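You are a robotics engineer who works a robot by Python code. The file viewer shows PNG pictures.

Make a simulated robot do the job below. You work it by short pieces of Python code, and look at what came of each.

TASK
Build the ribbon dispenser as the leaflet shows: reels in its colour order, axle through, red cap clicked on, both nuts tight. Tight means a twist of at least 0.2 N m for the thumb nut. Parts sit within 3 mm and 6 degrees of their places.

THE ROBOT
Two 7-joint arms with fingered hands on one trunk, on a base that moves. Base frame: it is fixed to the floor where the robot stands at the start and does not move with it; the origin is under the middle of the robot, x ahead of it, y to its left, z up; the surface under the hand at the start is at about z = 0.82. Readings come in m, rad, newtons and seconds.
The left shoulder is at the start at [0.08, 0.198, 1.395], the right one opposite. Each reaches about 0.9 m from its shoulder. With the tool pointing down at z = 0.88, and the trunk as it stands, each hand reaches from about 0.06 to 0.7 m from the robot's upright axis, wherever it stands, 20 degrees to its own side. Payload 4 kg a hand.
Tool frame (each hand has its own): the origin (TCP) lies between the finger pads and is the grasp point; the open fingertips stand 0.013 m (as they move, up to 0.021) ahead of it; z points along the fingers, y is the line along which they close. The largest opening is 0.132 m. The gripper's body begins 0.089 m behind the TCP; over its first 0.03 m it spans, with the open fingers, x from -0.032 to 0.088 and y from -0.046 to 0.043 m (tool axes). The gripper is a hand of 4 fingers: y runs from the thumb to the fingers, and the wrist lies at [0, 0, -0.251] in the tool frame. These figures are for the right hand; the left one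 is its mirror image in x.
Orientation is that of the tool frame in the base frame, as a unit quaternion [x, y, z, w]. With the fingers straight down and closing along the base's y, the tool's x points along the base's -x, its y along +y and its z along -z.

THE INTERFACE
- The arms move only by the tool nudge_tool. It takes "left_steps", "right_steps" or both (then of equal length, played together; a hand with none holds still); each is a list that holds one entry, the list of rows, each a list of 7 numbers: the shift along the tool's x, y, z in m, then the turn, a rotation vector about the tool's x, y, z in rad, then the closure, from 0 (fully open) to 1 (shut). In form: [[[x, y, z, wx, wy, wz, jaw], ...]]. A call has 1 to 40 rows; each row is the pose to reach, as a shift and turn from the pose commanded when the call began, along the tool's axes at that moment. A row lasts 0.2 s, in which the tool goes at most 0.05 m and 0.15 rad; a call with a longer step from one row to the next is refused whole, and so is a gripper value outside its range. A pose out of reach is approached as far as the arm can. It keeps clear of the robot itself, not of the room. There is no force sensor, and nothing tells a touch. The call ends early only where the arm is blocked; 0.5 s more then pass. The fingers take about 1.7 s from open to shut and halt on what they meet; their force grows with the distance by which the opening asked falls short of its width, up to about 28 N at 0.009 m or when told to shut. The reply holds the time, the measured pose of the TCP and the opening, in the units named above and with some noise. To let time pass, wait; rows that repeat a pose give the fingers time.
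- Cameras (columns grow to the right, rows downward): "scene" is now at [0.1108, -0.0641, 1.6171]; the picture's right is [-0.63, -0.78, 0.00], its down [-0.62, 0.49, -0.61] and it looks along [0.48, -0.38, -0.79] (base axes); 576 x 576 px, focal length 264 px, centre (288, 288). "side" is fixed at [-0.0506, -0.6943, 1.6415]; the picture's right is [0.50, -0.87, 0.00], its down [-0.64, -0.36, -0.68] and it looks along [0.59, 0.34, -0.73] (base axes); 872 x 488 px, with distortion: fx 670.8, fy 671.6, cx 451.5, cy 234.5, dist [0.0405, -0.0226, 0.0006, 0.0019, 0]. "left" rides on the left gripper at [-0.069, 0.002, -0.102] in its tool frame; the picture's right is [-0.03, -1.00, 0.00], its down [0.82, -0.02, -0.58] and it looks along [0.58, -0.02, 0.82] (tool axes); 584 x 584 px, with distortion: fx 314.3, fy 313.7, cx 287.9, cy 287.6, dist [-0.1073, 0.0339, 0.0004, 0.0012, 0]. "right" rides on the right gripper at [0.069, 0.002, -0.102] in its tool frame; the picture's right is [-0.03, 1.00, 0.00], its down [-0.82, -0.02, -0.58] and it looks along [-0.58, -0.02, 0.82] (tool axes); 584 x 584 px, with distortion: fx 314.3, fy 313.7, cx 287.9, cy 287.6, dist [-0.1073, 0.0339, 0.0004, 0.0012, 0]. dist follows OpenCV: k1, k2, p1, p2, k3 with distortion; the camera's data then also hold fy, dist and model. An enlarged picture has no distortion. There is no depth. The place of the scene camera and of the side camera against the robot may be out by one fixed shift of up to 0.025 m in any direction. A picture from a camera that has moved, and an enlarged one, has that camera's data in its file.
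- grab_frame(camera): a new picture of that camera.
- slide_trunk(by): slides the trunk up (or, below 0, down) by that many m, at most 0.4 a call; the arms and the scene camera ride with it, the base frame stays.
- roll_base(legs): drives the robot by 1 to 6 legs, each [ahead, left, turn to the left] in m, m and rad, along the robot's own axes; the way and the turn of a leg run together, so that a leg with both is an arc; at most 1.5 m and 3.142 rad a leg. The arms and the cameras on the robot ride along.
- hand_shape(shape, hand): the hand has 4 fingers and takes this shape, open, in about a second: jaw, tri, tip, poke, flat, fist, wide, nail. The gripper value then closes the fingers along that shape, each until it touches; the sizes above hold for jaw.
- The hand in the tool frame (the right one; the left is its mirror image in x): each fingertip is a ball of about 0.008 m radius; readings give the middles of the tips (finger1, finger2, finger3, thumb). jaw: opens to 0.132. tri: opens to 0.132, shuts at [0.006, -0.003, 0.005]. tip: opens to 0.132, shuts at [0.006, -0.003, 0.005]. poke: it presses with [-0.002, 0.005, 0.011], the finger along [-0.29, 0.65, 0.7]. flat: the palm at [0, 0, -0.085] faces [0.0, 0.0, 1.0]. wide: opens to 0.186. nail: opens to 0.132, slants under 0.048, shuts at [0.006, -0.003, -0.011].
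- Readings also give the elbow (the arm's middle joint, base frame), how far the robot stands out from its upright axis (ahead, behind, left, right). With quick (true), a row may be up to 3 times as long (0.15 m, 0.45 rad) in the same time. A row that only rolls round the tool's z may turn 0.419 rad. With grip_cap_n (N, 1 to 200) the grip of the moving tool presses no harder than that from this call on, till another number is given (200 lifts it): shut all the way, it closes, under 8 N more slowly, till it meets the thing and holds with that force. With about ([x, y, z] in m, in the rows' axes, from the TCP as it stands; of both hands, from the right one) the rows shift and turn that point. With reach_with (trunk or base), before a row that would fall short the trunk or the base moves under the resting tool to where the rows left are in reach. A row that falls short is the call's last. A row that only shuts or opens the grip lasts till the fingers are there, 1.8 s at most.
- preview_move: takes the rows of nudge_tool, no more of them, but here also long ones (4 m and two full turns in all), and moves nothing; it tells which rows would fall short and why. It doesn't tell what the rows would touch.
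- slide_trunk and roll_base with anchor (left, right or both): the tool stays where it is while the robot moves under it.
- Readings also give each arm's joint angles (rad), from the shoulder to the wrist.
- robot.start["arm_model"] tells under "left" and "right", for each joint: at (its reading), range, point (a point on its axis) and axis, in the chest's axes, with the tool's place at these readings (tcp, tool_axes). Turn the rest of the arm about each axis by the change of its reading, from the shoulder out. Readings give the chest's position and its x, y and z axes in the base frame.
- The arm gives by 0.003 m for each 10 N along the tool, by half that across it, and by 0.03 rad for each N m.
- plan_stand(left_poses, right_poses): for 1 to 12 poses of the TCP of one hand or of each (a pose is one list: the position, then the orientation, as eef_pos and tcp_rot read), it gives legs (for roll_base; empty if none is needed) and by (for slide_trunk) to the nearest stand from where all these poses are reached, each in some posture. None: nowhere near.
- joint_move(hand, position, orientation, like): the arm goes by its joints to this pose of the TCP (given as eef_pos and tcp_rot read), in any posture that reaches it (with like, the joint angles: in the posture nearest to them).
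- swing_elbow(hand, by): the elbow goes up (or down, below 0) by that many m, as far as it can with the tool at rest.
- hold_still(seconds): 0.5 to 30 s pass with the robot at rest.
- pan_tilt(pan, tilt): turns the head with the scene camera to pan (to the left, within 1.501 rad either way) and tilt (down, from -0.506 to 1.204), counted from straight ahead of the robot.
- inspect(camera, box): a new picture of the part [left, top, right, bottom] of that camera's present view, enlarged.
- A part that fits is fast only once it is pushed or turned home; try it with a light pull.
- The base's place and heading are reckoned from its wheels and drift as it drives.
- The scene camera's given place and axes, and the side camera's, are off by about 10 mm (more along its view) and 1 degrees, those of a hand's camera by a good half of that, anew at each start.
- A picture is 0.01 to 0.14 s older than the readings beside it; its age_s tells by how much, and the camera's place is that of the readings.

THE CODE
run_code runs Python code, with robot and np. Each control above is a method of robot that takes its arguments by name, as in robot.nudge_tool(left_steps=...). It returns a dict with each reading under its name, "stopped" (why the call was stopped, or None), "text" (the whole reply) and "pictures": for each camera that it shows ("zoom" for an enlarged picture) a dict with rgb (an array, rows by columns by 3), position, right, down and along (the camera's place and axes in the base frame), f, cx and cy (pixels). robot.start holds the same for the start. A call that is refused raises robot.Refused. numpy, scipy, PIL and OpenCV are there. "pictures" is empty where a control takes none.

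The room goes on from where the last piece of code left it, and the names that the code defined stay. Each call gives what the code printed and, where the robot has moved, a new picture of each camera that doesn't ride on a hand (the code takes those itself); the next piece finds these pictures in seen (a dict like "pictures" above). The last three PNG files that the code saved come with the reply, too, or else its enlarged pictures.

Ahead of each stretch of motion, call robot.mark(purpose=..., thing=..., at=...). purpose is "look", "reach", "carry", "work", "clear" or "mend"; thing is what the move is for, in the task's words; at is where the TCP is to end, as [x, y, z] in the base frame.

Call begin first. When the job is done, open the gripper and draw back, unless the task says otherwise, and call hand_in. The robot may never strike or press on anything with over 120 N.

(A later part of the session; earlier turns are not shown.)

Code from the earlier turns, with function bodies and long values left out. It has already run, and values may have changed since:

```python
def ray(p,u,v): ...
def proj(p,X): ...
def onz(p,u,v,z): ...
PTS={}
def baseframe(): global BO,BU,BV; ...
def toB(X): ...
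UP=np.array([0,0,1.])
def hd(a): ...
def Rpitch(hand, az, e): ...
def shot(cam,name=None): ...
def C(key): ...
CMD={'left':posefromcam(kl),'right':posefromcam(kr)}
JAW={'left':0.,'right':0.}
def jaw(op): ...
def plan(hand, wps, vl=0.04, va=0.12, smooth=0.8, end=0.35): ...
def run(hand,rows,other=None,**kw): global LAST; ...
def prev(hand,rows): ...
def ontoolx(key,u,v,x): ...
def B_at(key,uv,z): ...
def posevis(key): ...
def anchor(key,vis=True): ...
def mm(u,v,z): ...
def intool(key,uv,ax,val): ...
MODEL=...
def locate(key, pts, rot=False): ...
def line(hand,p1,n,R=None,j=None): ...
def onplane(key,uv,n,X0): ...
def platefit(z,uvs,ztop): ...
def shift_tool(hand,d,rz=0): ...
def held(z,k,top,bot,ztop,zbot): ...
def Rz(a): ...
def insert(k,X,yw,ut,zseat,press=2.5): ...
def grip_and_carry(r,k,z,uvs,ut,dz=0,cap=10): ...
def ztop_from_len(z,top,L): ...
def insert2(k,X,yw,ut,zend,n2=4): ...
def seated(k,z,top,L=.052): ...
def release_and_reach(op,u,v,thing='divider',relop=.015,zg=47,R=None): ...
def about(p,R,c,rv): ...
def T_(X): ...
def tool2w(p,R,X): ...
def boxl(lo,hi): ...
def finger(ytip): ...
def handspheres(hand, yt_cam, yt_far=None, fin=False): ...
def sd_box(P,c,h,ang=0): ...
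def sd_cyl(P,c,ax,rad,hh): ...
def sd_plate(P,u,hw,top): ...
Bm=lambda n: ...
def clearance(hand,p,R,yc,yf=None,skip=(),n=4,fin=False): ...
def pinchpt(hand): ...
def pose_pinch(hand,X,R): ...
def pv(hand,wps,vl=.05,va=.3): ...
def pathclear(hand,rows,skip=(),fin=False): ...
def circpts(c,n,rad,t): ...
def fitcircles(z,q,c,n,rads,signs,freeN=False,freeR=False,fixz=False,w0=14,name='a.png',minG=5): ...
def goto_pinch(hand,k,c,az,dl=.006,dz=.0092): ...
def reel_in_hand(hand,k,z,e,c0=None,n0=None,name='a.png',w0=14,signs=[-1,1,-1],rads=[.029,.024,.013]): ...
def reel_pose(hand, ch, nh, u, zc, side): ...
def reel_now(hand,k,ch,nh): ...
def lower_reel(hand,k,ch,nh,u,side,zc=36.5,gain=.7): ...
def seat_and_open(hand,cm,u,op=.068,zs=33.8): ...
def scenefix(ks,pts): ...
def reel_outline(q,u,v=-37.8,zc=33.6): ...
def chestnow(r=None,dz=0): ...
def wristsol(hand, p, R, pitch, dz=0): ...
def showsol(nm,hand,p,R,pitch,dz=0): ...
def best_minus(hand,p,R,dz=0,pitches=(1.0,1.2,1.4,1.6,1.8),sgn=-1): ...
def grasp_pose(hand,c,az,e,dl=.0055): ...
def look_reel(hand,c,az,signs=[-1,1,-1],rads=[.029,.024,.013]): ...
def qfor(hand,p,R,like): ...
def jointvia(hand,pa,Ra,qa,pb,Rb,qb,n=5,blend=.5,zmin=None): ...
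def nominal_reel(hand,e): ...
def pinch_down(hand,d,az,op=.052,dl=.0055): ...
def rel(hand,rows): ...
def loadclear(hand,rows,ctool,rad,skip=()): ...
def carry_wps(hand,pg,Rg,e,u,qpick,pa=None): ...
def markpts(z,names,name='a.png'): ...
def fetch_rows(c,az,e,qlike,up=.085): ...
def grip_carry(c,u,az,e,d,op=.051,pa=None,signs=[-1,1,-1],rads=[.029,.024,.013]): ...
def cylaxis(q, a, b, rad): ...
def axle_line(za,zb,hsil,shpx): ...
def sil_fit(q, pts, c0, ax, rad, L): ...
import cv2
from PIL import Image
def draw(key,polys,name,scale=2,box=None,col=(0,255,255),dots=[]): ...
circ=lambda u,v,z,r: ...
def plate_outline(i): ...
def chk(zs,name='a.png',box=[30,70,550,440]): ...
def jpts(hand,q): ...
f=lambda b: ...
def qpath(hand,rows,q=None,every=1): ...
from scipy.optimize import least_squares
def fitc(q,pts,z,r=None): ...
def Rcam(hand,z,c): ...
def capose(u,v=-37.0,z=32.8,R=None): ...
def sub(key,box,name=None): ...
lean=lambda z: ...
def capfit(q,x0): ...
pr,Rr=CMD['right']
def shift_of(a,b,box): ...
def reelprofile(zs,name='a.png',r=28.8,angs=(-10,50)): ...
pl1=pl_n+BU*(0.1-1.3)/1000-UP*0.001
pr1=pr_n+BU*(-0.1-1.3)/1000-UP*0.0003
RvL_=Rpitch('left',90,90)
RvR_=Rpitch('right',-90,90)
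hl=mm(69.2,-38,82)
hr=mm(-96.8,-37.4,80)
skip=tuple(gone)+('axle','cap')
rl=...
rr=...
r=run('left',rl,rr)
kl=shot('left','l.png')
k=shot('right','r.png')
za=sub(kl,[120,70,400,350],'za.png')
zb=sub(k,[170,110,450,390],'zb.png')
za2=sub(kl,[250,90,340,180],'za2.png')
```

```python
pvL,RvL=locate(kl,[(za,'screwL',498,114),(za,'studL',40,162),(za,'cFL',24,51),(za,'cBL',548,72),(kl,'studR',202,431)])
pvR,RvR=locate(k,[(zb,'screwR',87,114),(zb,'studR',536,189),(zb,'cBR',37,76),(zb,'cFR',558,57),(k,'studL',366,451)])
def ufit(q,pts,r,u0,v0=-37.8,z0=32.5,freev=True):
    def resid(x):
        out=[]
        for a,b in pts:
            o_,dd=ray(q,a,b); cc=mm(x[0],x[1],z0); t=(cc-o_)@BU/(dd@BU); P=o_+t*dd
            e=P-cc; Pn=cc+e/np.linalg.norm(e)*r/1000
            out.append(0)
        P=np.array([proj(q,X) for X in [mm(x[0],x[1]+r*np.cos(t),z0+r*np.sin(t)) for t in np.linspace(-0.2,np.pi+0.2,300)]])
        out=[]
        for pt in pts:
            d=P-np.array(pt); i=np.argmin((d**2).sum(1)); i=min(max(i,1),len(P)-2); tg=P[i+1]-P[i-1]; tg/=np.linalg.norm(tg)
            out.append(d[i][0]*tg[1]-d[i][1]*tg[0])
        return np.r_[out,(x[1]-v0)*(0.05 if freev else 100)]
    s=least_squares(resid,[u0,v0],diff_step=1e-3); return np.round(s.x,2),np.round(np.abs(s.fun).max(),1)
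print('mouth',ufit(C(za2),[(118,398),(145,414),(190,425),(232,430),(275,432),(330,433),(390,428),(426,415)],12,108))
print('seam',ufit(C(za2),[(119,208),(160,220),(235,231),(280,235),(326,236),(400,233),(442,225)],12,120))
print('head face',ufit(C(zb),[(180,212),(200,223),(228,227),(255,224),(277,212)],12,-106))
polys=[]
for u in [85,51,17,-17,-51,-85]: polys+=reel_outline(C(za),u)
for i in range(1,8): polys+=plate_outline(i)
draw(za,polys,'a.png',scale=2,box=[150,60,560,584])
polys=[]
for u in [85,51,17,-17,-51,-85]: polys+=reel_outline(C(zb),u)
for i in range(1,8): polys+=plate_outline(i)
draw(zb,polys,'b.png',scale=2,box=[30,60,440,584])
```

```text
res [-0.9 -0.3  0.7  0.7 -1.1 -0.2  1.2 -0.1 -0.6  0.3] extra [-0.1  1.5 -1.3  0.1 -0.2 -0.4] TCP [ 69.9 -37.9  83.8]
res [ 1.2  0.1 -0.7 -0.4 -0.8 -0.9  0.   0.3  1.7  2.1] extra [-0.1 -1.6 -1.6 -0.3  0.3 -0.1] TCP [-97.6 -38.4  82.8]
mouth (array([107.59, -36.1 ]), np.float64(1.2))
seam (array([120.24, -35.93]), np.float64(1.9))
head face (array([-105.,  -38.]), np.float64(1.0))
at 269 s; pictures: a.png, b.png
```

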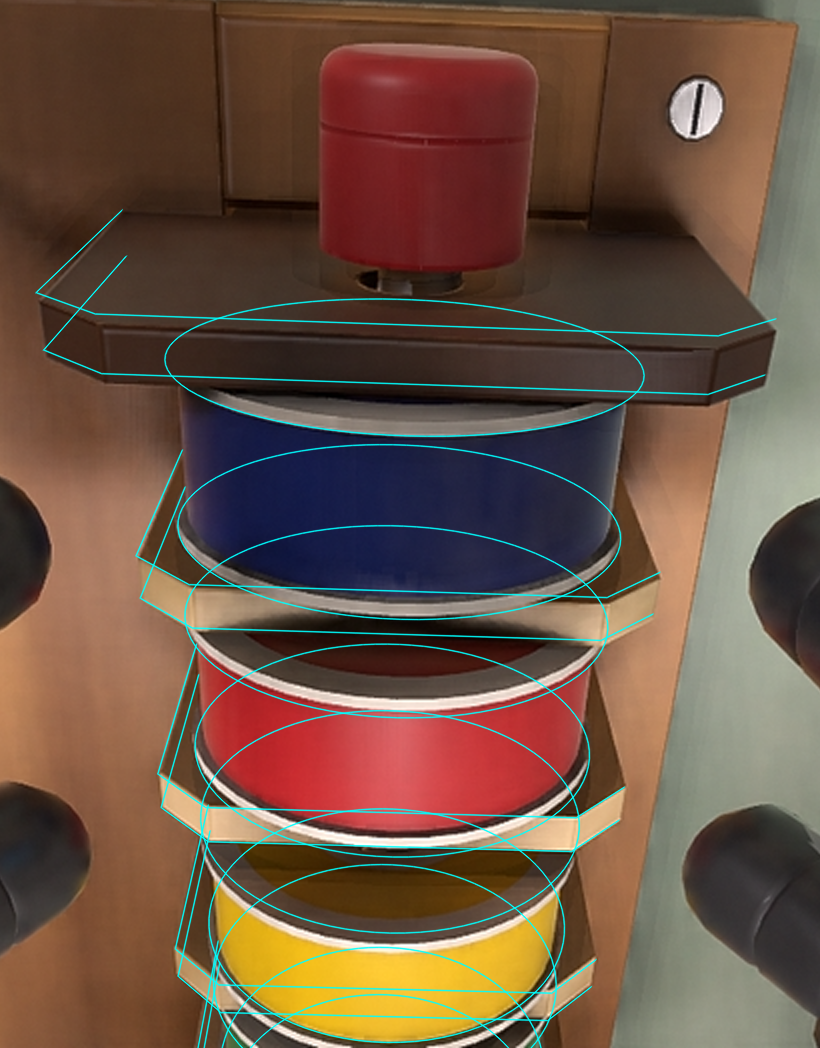

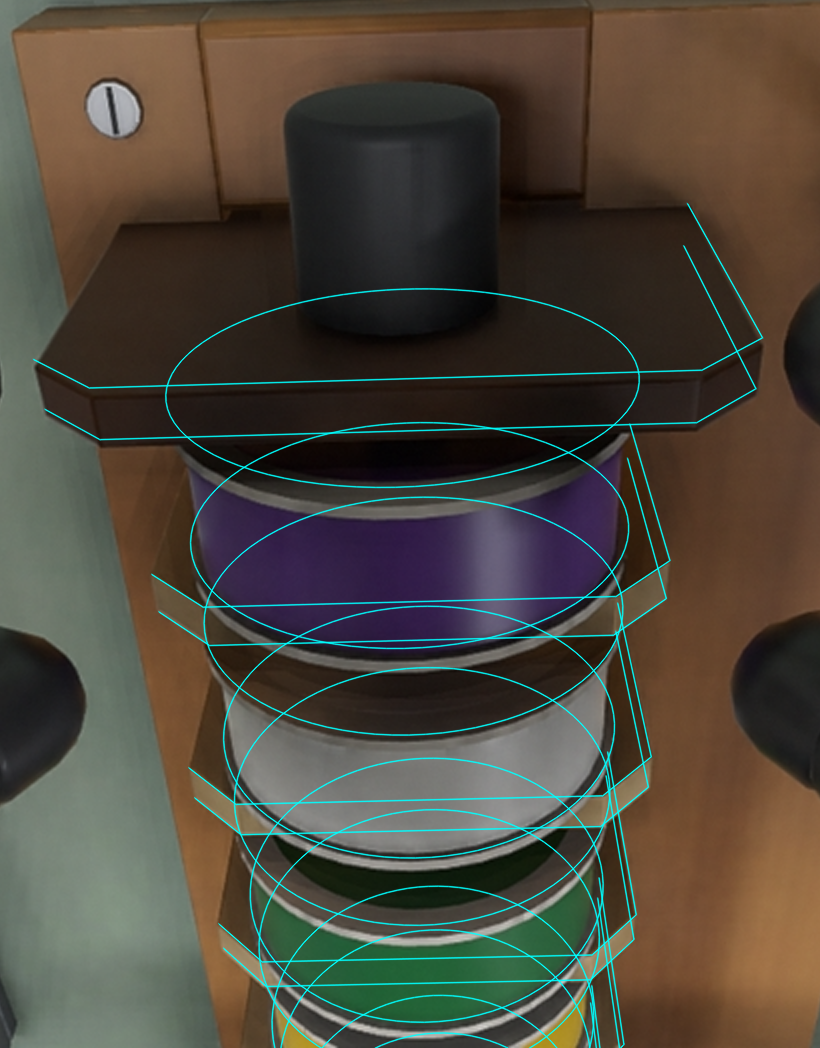

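```python
def unwrap(zs,r=29,angs=(-25,25),zc_=33.6):
    q=C(zs); im=q['rgb'].astype(np.float32)
    us=np.arange(110,-110,-0.2); A=np.radians(np.linspace(angs[0],angs[1],21))
    mx=np.zeros((len(A),len(us)),np.float32); my=mx.copy(); uu=np.linspace(110,-110,23)
    from scipy.interpolate import CubicSpline
    for i,a in enumerate(A):
        P=np.array([proj(q,mm(u,-37.8-r*np.sin(a),zc_+r*np.cos(a))) for u in uu])
        cs=CubicSpline(-uu,P); V=cs(-us); mx[i]=V[:,0]; my[i]=V[:,1]
    S=np.clip(cv2.remap(im,mx,my,cv2.INTER_CUBIC),0,255).astype(np.uint8)
    S=cv2.resize(S,None,fx=1,fy=5,interpolation=cv2.INTER_LINEAR)
    S=np.vstack([S,np.zeros((22,S.shape[1],3),np.uint8)])
    for uc in [85,51,17,-17,-51,-85]:
        for s in (-11,11):
            x=int(round((110-(uc+s))/0.2)); S[-45:,x]=(0,255,255)
    return S
zA=sub(kl,[160,170,440,450]); zB=sub(k,[150,200,430,480])
Image.fromarray(np.vstack([unwrap(zA),unwrap(zB)])).save('a.png')
print(toB(C(zA)['position'])*1000,toB(C(zB)['position'])*1000)
```

```text
[137.6088 -39.025  187.395 ] [-158.9725  -43.2337  177.2916]
at 269 s; pictures: a.png
```

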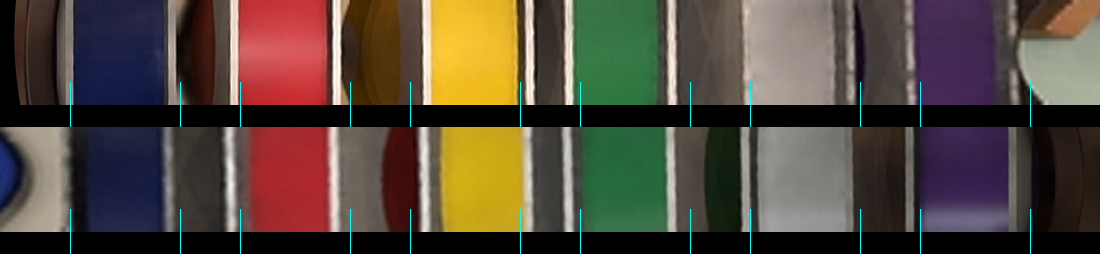

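```python
offL=np.array([0.7,0.1,1.8]); offR=np.array([-0.8,-1.0,2.8])
Ry=Rpitch('left',90,117); camp=np.array([-0.018,0,0.005])
def Ly(u,z): return mm(*(np.array([u,-37.8,z])-offL))-Ry@camp
def Rv(u,z): return mm(*(np.array([u,-37.8,z])-offR))
jo=jaw(0.068)
rl=plan('left',[(Ly(15.3,66),Ry,jo),(Ly(15.3,35),Ry,jo,0.5)],vl=0.03,va=0.13,smooth=0.6)
rr=plan('right',[(Rv(-101,72),RvR_,jo,0.3),(Rv(-101,41),RvR_,jaw(0.066),0.3)],vl=0.025)
sk=skip+('reel3','reel6')
print(len(rl),len(rr))
print(pathclear('left',[(p+mm(*offL)-mm(0,0,0),R,j) for p,R,j in rl],sk))
print(pathclear('right',[(p+mm(*offR)-mm(0,0,0),R,j) for p,R,j in rr],sk))
print(clearance('left',Ly(15.3,35)+mm(*offL)-mm(0,0,0),Ry,35,33,skip=sk),clearance('left',Ly(17.9,35)+mm(*offL)-mm(0,0,0),Ry,42,42,skip=sk))
print(clearance('right',mm(-101,-37.8,41),RvR_,33,35,skip=sk),clearance('right',mm(-103.7,-37.8,41),RvR_,42,42,skip=sk))
qpath('left',rl,every=3)
g=robot.preview_move(left_steps=[rel('left',rl)],right_steps=[rel('right',rr+[rr[-1]]*(len(rl)-len(rr)))]) if len(rl)>=len(rr) else None
print(g['text'][:300] if g else '')
```

```text
7 7
[(6.2, 6, 'plate4', 'fingerCam'), (6.3, 5, 'plate4', 'fingerCam')]
[(5.4, 5, 'plate6', 'fingerFar'), (5.4, 6, 'plate6', 'fingerFar')]
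[(-0.0, 'reel4', 'fingerFar'), (3.8, 'plate4', 'fingerCam'), (4.2, 'plate3', 'fingerCam'), (7.4, 'plate5', 'fingerFar')] [(6.2, 'plate3', 'fingerCam'), (8.1, 'reel4', 'fingerFar'), (8.4, 'plate4', 'fingerCam'), (13.0, 'plate5', 'fingerFar')]
[(3.5, 'plate6', 'fingerFar'), (4.5, 'plate7', 'fingerCam'), (11.5, 'wedge6-1', 'fingerFar'), (11.6, 'wedge61', 'fingerFar')] [(4.9, 'plate7', 'fingerFar'), (7.2, 'stud-1', 'fingerCam'), (8.2, 'plate6', 'fingerFar'), (15.2, 'wedge6-1', 'fingerFar')]
[ 58. -38.  81.] [-0.13 -0.32  0.93  1.27  2.29  2.43 -1.18] 0.0
[  6. -38.  76.] [-0.04 -0.26  0.85  1.22  2.59  2.5  -1.21] 0.0
[  1. -38.  46.] [-0.03 -0.22  0.74  1.2   2.71  2.38 -1.15] 0.0001
every row is in reach
left fingertips at the last pose, as now bent (base frame): [[0.457, -0.187, 0.871], [0.445, -0.216, 0.887], [0.521, -0.249, 0.887], [0.534, -0.22, 0.87]]
right fingertips at the last pose, as now bent (base frame): [[0.405, -0.31, 0.873], [0.42, -0.277, 0.873], [0.495, -0.309,
at 269 s; pictures: scene, side
```

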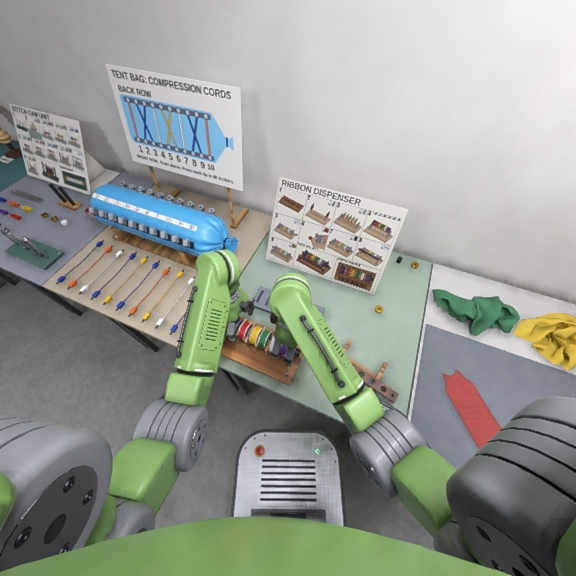

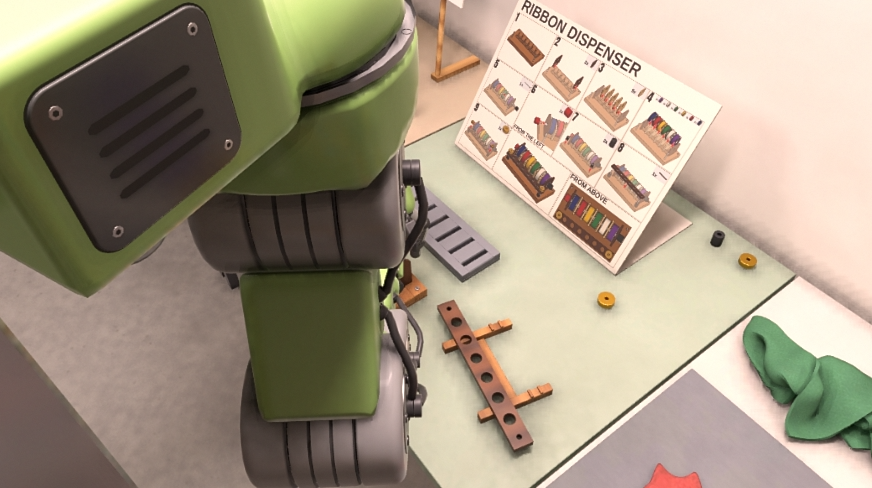

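```python
rl=plan('left',[(Ly(15.3,67),Ry,jo),(Ly(15.3,36),Ry,jo,0.5)],vl=0.03,va=0.13,smooth=0.6)
r=run('left',rl,rr)
kl=shot('left','l.png'); k=shot('right','r.png')
```

```text
t=270.9 left stop=None B=[ -0.6 -37.7  47.7] err(uvz)=[-1.4  0.2  0.9] rot=[-1.  2. -5.] gap=0.0679 q=[-0.035, -0.23, 0.747, 1.21, 2.697, 2.389, -1.164]
t=270.9 right stop=None B=[-100.9  -36.2   39.9] err(uvz)=[-0.7  0.6  1.7] rot=[ 2.  4. -7.] gap=0.0661 q=[-0.546, -0.365, 0.812, 1.349, 0.812, -2.25, -1.384]
at 271 s; pictures: scene, side, l.png, r.png
```

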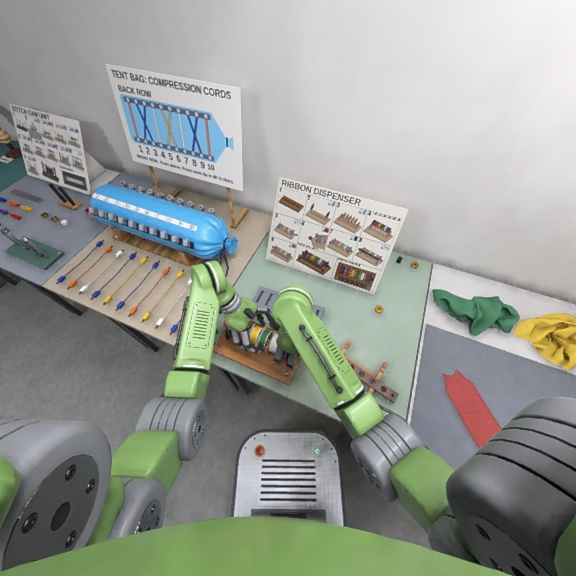

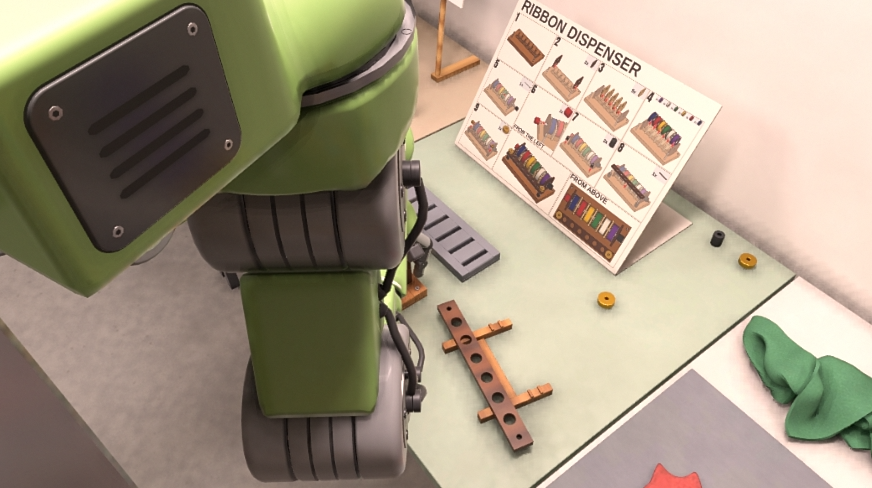

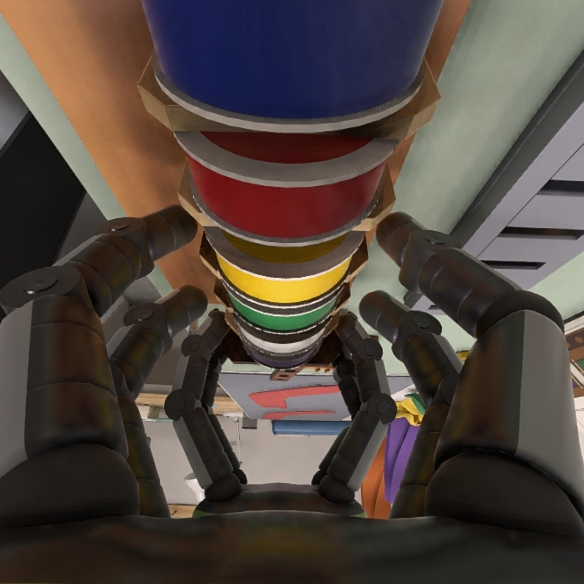

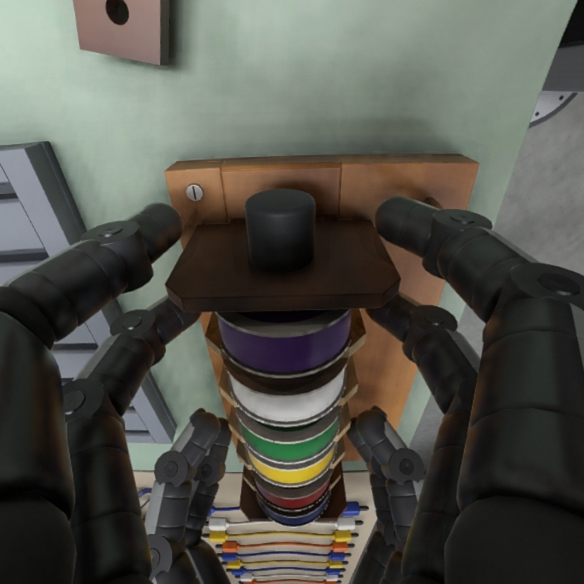

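```python
pl,Rl=CMD['left']; pr,Rr=CMD['right']
jc=jaw(0.0505)
def nudge_rows(p,R,d,jc,jo):
    return [(p+BU*0.00004*np.sign(d),R,jc),(p+BU*0.00008*np.sign(d),R,jc),(p+BU*0.00015*np.sign(d),R,jc),(p+BU*d*0.55/1000,R,jc),(p+BU*d/1000,R,jc)]
r=run('left',nudge_rows(pl,Rl,2.7,jc,jo),nudge_rows(pr,Rr,-2.8,jc,jo))
print(r['left_fingertips'],r['right_fingertips'])
r=run('left',[(CMD['left'][0],Rl,jaw(0.070))],[(CMD['right'][0],Rr,jaw(0.067))])
print(r['left_fingertips'],r['right_fingertips'])
kl=shot('left','l.png'); k=shot('right','r.png')
```

```text
t=273.0 left stop=None B=[  3.5 -37.4  47.8] err(uvz)=[0.  0.5 1. ] rot=[-1.  4. -2.] gap=0.0512 q=[-0.026, -0.225, 0.747, 1.204, 2.693, 2.393, -1.175]
t=273.0 right stop=None B=[-104.   -36.3   39.6] err(uvz)=[-1.   0.5  1.4] rot=[ 2.  4. -7.] gap=0.0513 q=[-0.539, -0.37, 0.81, 1.354, 0.812, -2.246, -1.393]
[[-0.0175, 0.0347, 0.0053], [0.0176, 0.03, 0.0038], [0.0191, -0.0289, 0.0032], [-0.0182, -0.034, 0.005]] [[0.0184, 0.0324, 0.0051], [-0.0184, 0.0366, 0.0061], [-0.0177, -0.034, 0.0057], [0.0178, -0.0326, 0.0049]]
t=274.4 left stop=None B=[  3.7 -37.1  47.3] err(uvz)=[0.1 0.8 0.5] rot=[-0.  5. -5.] gap=0.0689 q=[-0.026, -0.227, 0.747, 1.204, 2.693, 2.391, -1.173]
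t=274.4 right stop=None B=[-104.2  -36.    39.1] err(uvz)=[-1.2  0.8  0.9] rot=[ 2.  4. -7.] gap=0.0667 q=[-0.541, -0.37, 0.81, 1.354, 0.81, -2.246, -1.393]
[[-0.0182, 0.0426, 0.0048], [0.0183, 0.0427, 0.0053], [0.0184, -0.0419, 0.005], [-0.018, -0.0426, 0.0049]] [[0.018, 0.0406, 0.0047], [-0.0185, 0.0412, 0.0051], [-0.0185, -0.041, 0.0047], [0.0178, -0.0406, 0.005]]
at 274 s; pictures: scene, side, l.png, r.png
```

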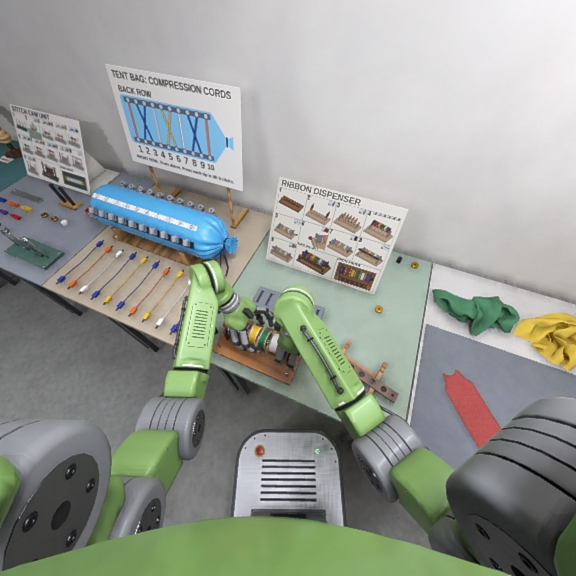

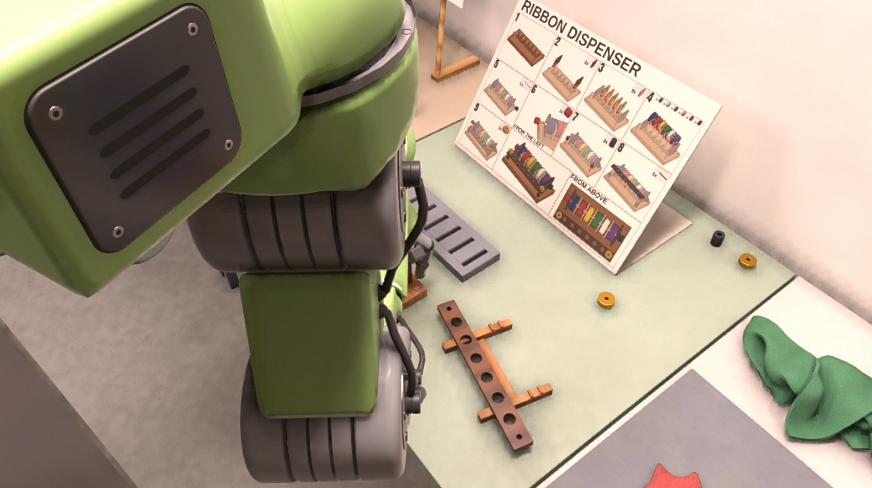

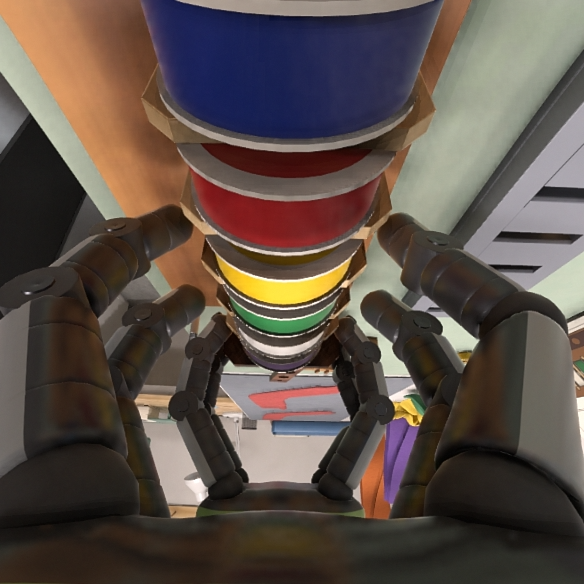

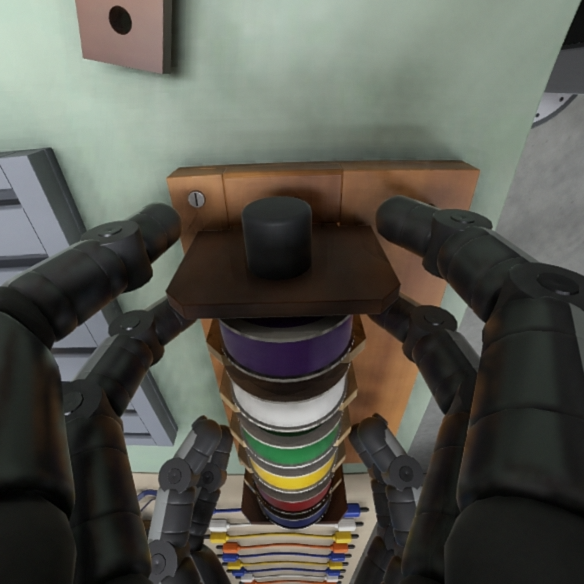

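```python
zb=sub(k,[160,140,490,470],'zb.png')
zB=sub(k,[170,290,410,530])
ks=shot('scene'); zs=sub(ks,[215,305,310,385],'zs.png')
```

```text
at 274 s; pictures: zb.png, zs.png
```

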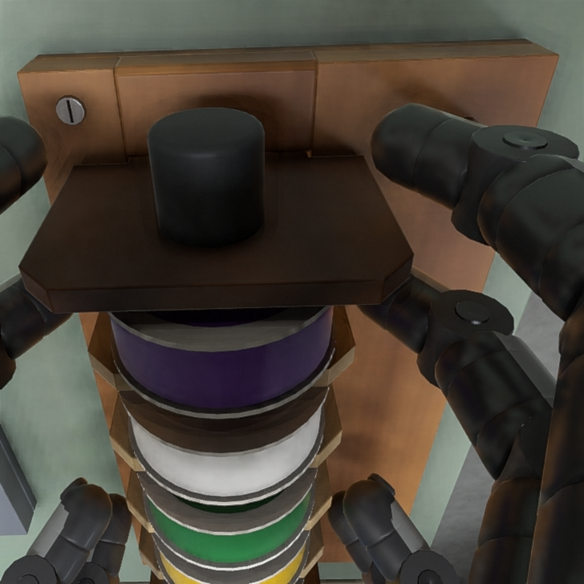

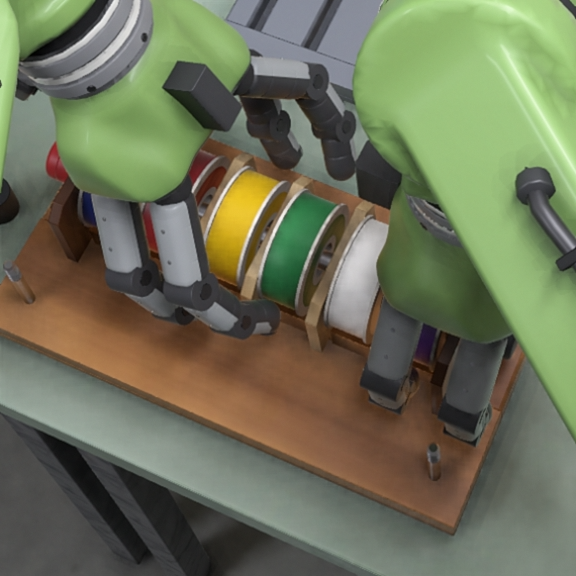

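```python
pvR,RvR=locate(k,[(zb,'screwR',70,110),(zb,'cBR',19,72),(zb,'cFR',559,55),(zb,'d7bfR',73,165),(zb,'d7bnR',363,156)])
scenefix(ks,[(zs,PTS['studL'],11,267),(zs,PTS['studR'],433,450),(zs,PTS['cFR'],454,531)])
Image.fromarray(np.vstack([unwrap(zB),unwrap(zs,angs=(-10,40))])).save('a.png')
```

```text
res [ 0.8  0.9 -2.9  0.8  0.4  0.6  1.9 -1.7 -0.2 -0.8] extra [-0.6 -0.2 -1.4  0.3 -0.  -0.2] TCP [-104.4  -36.7   39.6]
res [-1.1  0.1  1.   0.3  0.1 -0.5]
at 274 s; pictures: a.png
```

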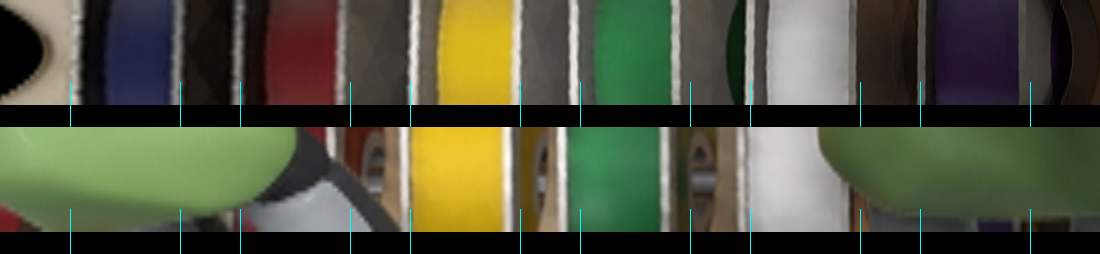

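```python
offR=np.array([-1.2,-0.3,1.8]); offL=np.array([0.5,0.3,1.5])
pl,Rl=CMD['left']; pr,Rr=CMD['right']
def Lp(u,v,z,R): return pose_pinch('left',mm(*(np.array([u,v,z])-offL)),R)
hov=Lp(158.7,-61.9,34,RvL_)
rl=plan('left',[(pl+UP*0.038,Rpitch('left',90,114),JAW['left'],0.6),(mm(80,-44,88),Rpitch('left',90,98),jaw(0.055)),(mm(165,-60,80),RvL_,jaw(0.036)),(hov,RvL_,jaw(0.032),0.7)],vl=0.036,smooth=0.6)
rr=plan('right',[(Rv(-103.5,79),RvR_,jaw(0.068),0.55),(Rv(-31.9,74),RvR_,jaw(0.070),0.8),(Rv(-31.9,41),RvR_,jaw(0.068),0.45)],vl=0.025,smooth=0.5)
print(len(rl),len(rr))
sk=skip+('reel4','reel5')
print(pathclear('left',[(p+mm(*offL)-mm(0,0,0),R,j) for p,R,j in rl],skip+('reel3',)))
print(pathclear('right',[(p+mm(*offR)-mm(0,0,0),R,j) for p,R,j in rr],sk+('reel6',)))
for a,b in zip(rl,rr): print(np.round(toB(a[0])*1000),np.round(toB(b[0])*1000))
```

```text
10 11
[(8.9, 0, 'plate3', 'fingerCam'), (15.1, 5, 'reel1', 'fingerFar')]
[(4.5, 0, 'plate7', 'fingerFar'), (5.0, 10, 'plate4', 'fingerFar')]
[  4. -38.  59.] [-103.  -37.   47.]
[  5. -38.  78.] [-103.  -37.   59.]
[ 24. -39.  86.] [-102.  -37.   72.]
[ 54. -42.  87.] [-92. -37.  76.]
[ 84. -45.  87.] [-74. -37.  75.]
[116. -51.  85.] [-56. -38.  74.]
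[147. -57.  81.] [-38. -37.  72.]
[167. -60.  70.] [-31. -37.  65.]
[173. -62.  48.] [-31. -38.  55.]
[176. -62.  37.] [-31. -38.  45.]
at 274 s; pictures: none, as the robot has not moved
```

```python
robot.mark(purpose='mend',thing='green reel',at=Rv(-31.9,41).tolist())
r=run('left',rl,rr)
kl=shot('left','l.png'); k=shot('right','r.png')
```

```text
t=277.0 left stop=None B=[175.7 -60.3  36.1] err(uvz)=[-0.5  1.9 -1.4] rot=[-2. -1.  3.] gap=0.0319 q=[0.14, -0.232, 0.801, 1.197, 2.367, 2.199, -1.311]
t=277.0 right stop=None B=[-31.4 -38.1  39.6] err(uvz)=[-0.7 -0.6  0.4] rot=[ 5.  3. -7.] gap=0.0677 q=[-0.648, -0.15, 0.771, 1.14, 0.777, -2.194, -1.318]
at 277 s; pictures: scene, side, l.png, r.png
```

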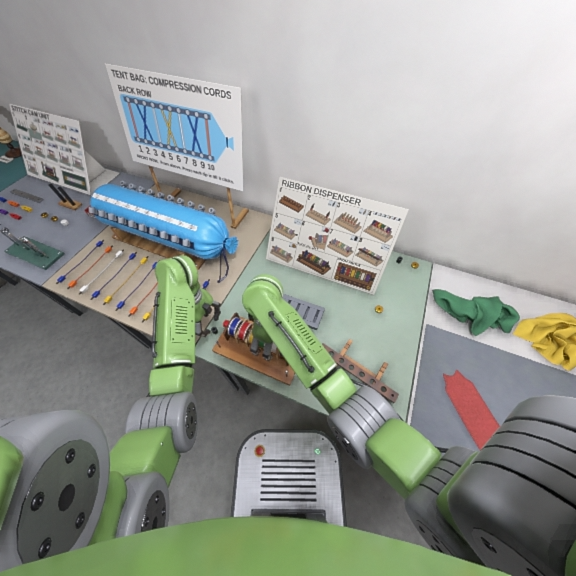

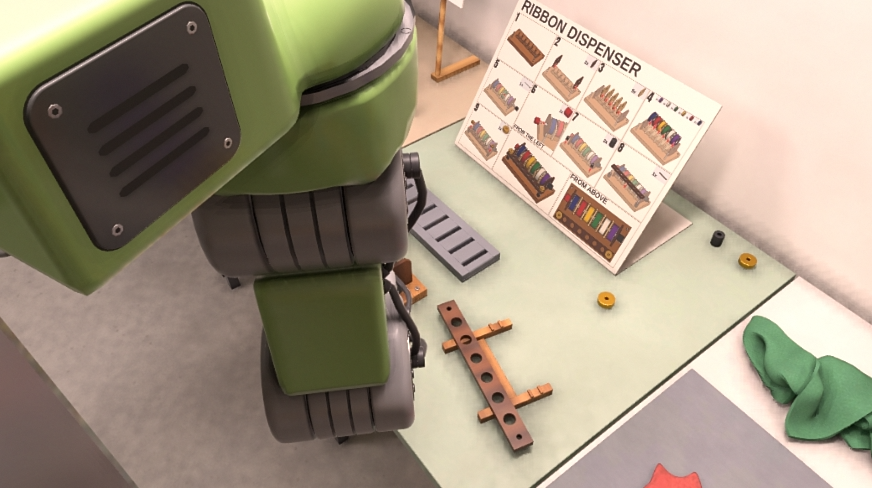

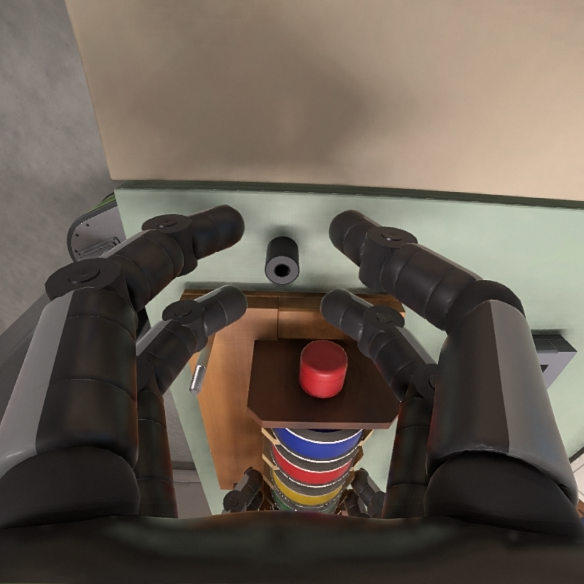

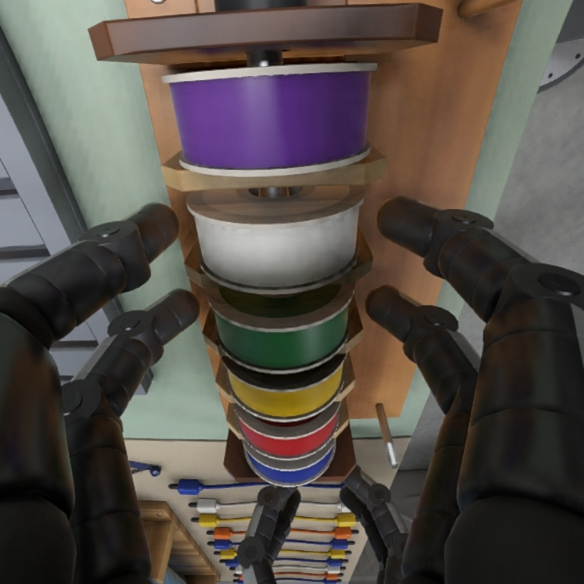

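```python
zk=sub(kl,[242,222,322,302],'zk.png'); zk2=sub(kl,[150,270,420,540],'zk2.png')
```

```text
at 277 s; pictures: zk.png, zk2.png
```

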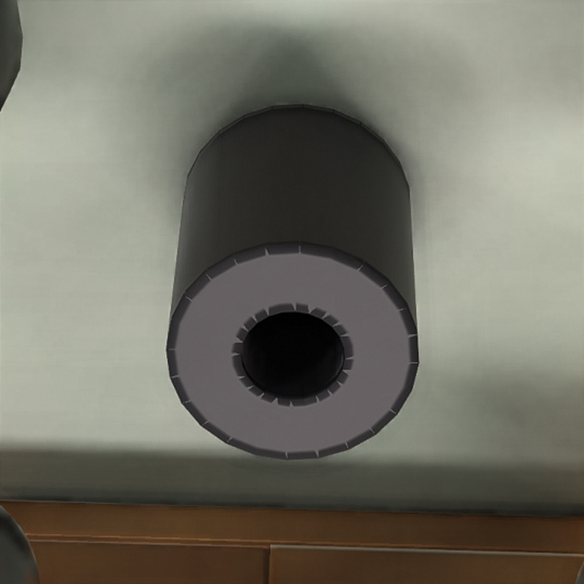

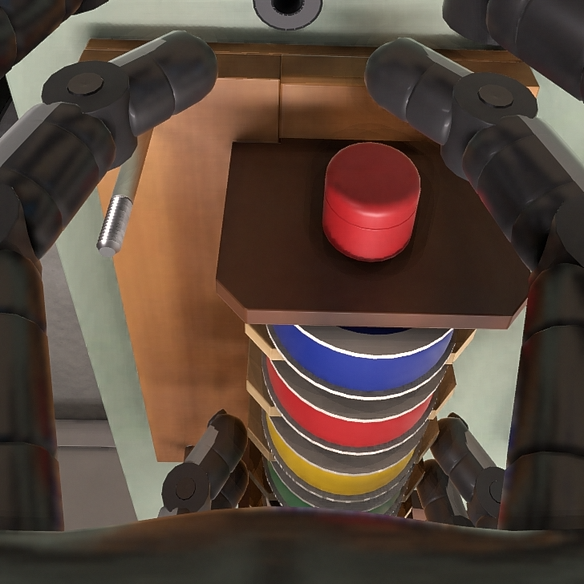

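```python
pvL,RvL=locate(kl,[(zk2,'studL',107,249),(zk2,'d1bnL',232,142),(zk2,'cFR',157,461),(zk2,'cBL',539,86),(zk2,'cFL',84,54)])
q=C(zk)
rim=[(167,350),(184,293),(236,253),(300,243),(362,262),(406,305),(419,362),(398,414),(347,451),(290,460),(229,444),(180,400)]
hole=[(242,355),(256,325),(295,312),(332,327),(345,357),(328,388),(292,398),(258,385)]
foot=[(187,180),(207,140),(245,113),(300,104),(358,120),(395,155),(410,193)]
for z in (3.5,4.3): print(z,fitc(q,rim,z),fitc(q,hole,z))
print(fitc(q,foot,-16.2))
print(toB(CMD['left'][0])*1000)
```

```text
res [ 3.4 -3.6  2.4 -5.9  0.2 -2.2  2.4 -3.  -9.  14.3] extra [-1.   1.6 -0.4  1.9 -0.5 -4.9] TCP [176.4 -61.3  39.3]
3.5 (array([157.2, -62.6,   9.2]), np.float64(0.11)) (array([157.1, -62.6,   3.7]), np.float64(0.04))
4.3 (array([157.7, -62.6,   9.1]), np.float64(0.11)) (array([157.6, -62.6,   3.7]), np.float64(0.04))
(array([77135.1,  3159.8, 77038.4]), np.float64(3.85))
[176.2 -62.2  37.5]
at 277 s; pictures: none, as the robot has not moved
```

```python
def fitc(q,pts,z,r=None):
    P=np.array([toB(onz(q,u,v,BO[2]+z/1000))[:2]*1000 for u,v in pts])
    A=np.c_[2*P,np.ones(len(P))]; s0=np.linalg.lstsq(A,(P**2).sum(1),rcond=None)[0]; r0=np.sqrt(s0[2]+s0[0]**2+s0[1]**2)
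    s=least_squares(lambda x:np.linalg.norm(P-x[:2],axis=1)-(x[2] if r is None else r),np.r_[s0[:2],r0])
    return np.round(s.x,2),float(np.round(np.abs(s.fun).max(),2))
kl=shot('left'); zk=sub(kl,[242,222,322,302]); zk2=sub(kl,[150,270,420,540])
pvL,RvL=locate(kl,[(zk2,'studL',107,249),(zk2,'d1bnL',232,142),(zk2,'cFR',157,461),(zk2,'cBL',539,86)])
q=C(zk)
for z in (3.5,4.3): print(z,fitc(q,rim,z),fitc(q,hole,z))
print(fitc(q,foot,-16.2),fitc(q,foot,-16.2,9))
```

```text
res [ 0.4  2.  -0.2 -2.1  0.2 -0.1 -0.5 -0.2] extra [-0.1  0.2 -0.2  0.4 -0.2 -0.6] TCP [177.3 -60.4  38.5]
3.5 (array([158.53, -61.68,   9.13]), 0.11) (array([158.49, -61.62,   3.67]), 0.04)
4.3 (array([159.03, -61.68,   9.08]), 0.11) (array([158.99, -61.62,   3.64]), 0.04)
(array([159.87, -61.7 ,   8.9 ]), 0.07) (array([159.74, -61.7 ,   8.9 ]), 0.14)
at 277 s; pictures: 712_zoom.png, 713_zoom.png
```

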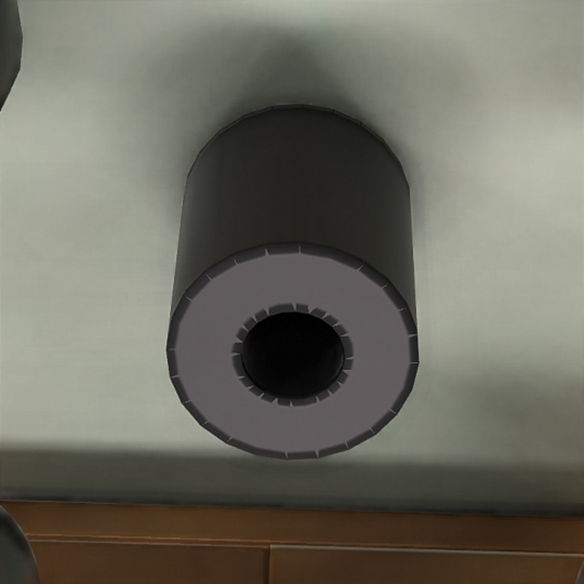

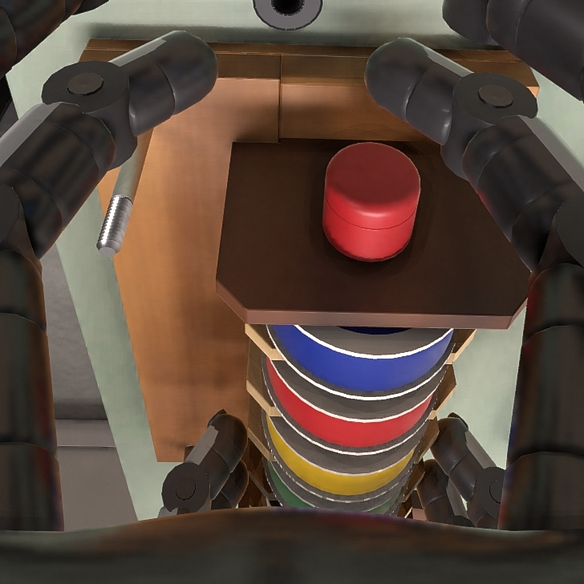

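```python
pr,Rr=CMD['right']
rows=nudge_rows(pr,Rr,-2.3,jc,jo); rows+= [(rows[-1][0],Rr,jaw(0.070))]
r=run('right',rows)
print(r['right_fingertips'])
k=shot('right'); zb=sub(k,[70,0,470,400],'zb.png'); zB=sub(k,[150,240,430,520])
```

```text
t=279.8 right stop=None B=[-33.9 -38.6  40.3] err(uvz)=[-0.9 -1.1  1.1] rot=[ 2.  4. -7.] gap=0.0698 q=[-0.646, -0.157, 0.773, 1.147, 0.777, -2.194, -1.319]
[[0.0182, 0.0434, 0.0058], [-0.0183, 0.0419, 0.0045], [-0.0185, -0.043, 0.0042], [0.0176, -0.0435, 0.0044]]
at 280 s; pictures: scene, side, zb.png
```

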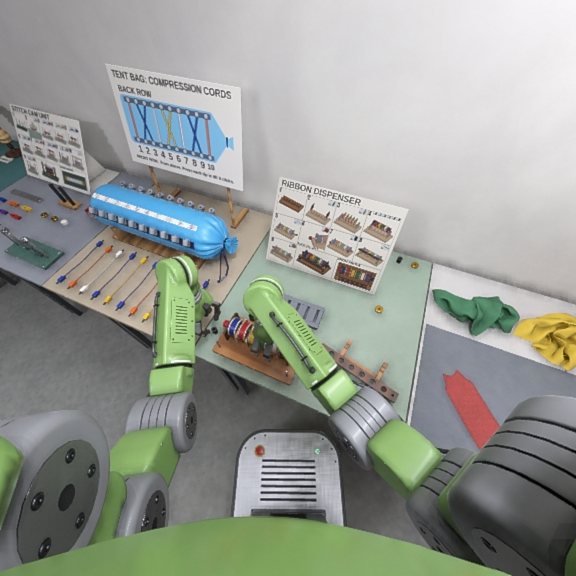

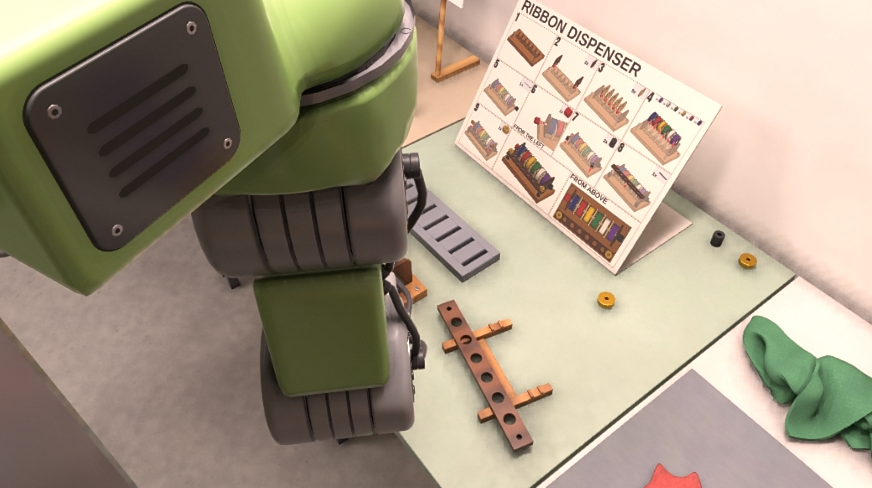

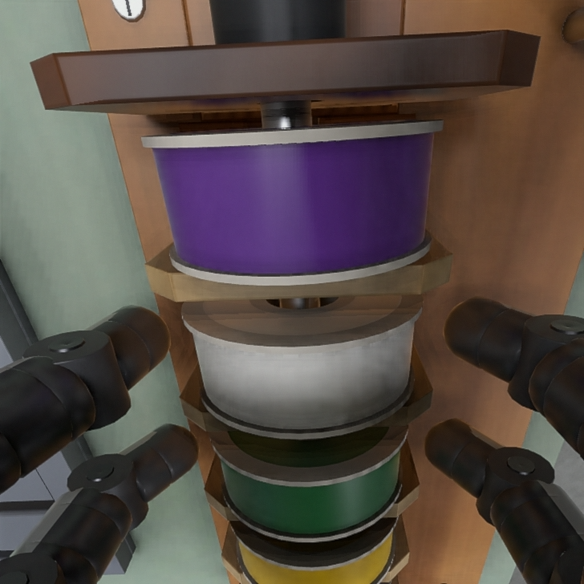

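```python
zf=sub(k,[0,0,584,584])
print([n for n in MODEL if n.startswith('d6') or n.startswith('d5')])
pvR,RvR=locate(k,[(zb,'screwR',128,3),(k,'studL',394,466),(k,'studLb',380,408),(k,'cFL',401,420),(zb,'d7tfL',68,105),(zb,'d7tnL',503,88)])
Image.fromarray(np.vstack([unwrap(zf),unwrap(zB)])).save('a.png')
draw(k,[],'b.png',scale=2,dots=[mm(*MODEL[n]) for n in ['studL','studLb','cFL','screwR','d7tfL','d7tnL']])
```

```text
['d5hR', 'd5tnR', 'd5snR', 'd5bnR', 'd5tfR', 'd5sfR', 'd5bfR', 'd5hL', 'd5tnL', 'd5snL', 'd5bnL', 'd5tfL', 'd5sfL', 'd5bfL', 'd6hR', 'd6tnR', 'd6snR', 'd6bnR', 'd6tfR', 'd6sfR', 'd6bfR', 'd6hL', 'd6tnL', 'd6snL', 'd6bnL', 'd6tfL', 'd6sfL', 'd6bfL']
res [-0.4 -3.1  0.7  3.9 -1.  -0.8 -1.3 -0.7  1.4  1.5 -0.8  0. ] extra [ 0.1  0.3 -1.1  0.6 -0.8  1. ] TCP [-34.1 -37.9  40.4]
at 280 s; pictures: a.png, b.png
```

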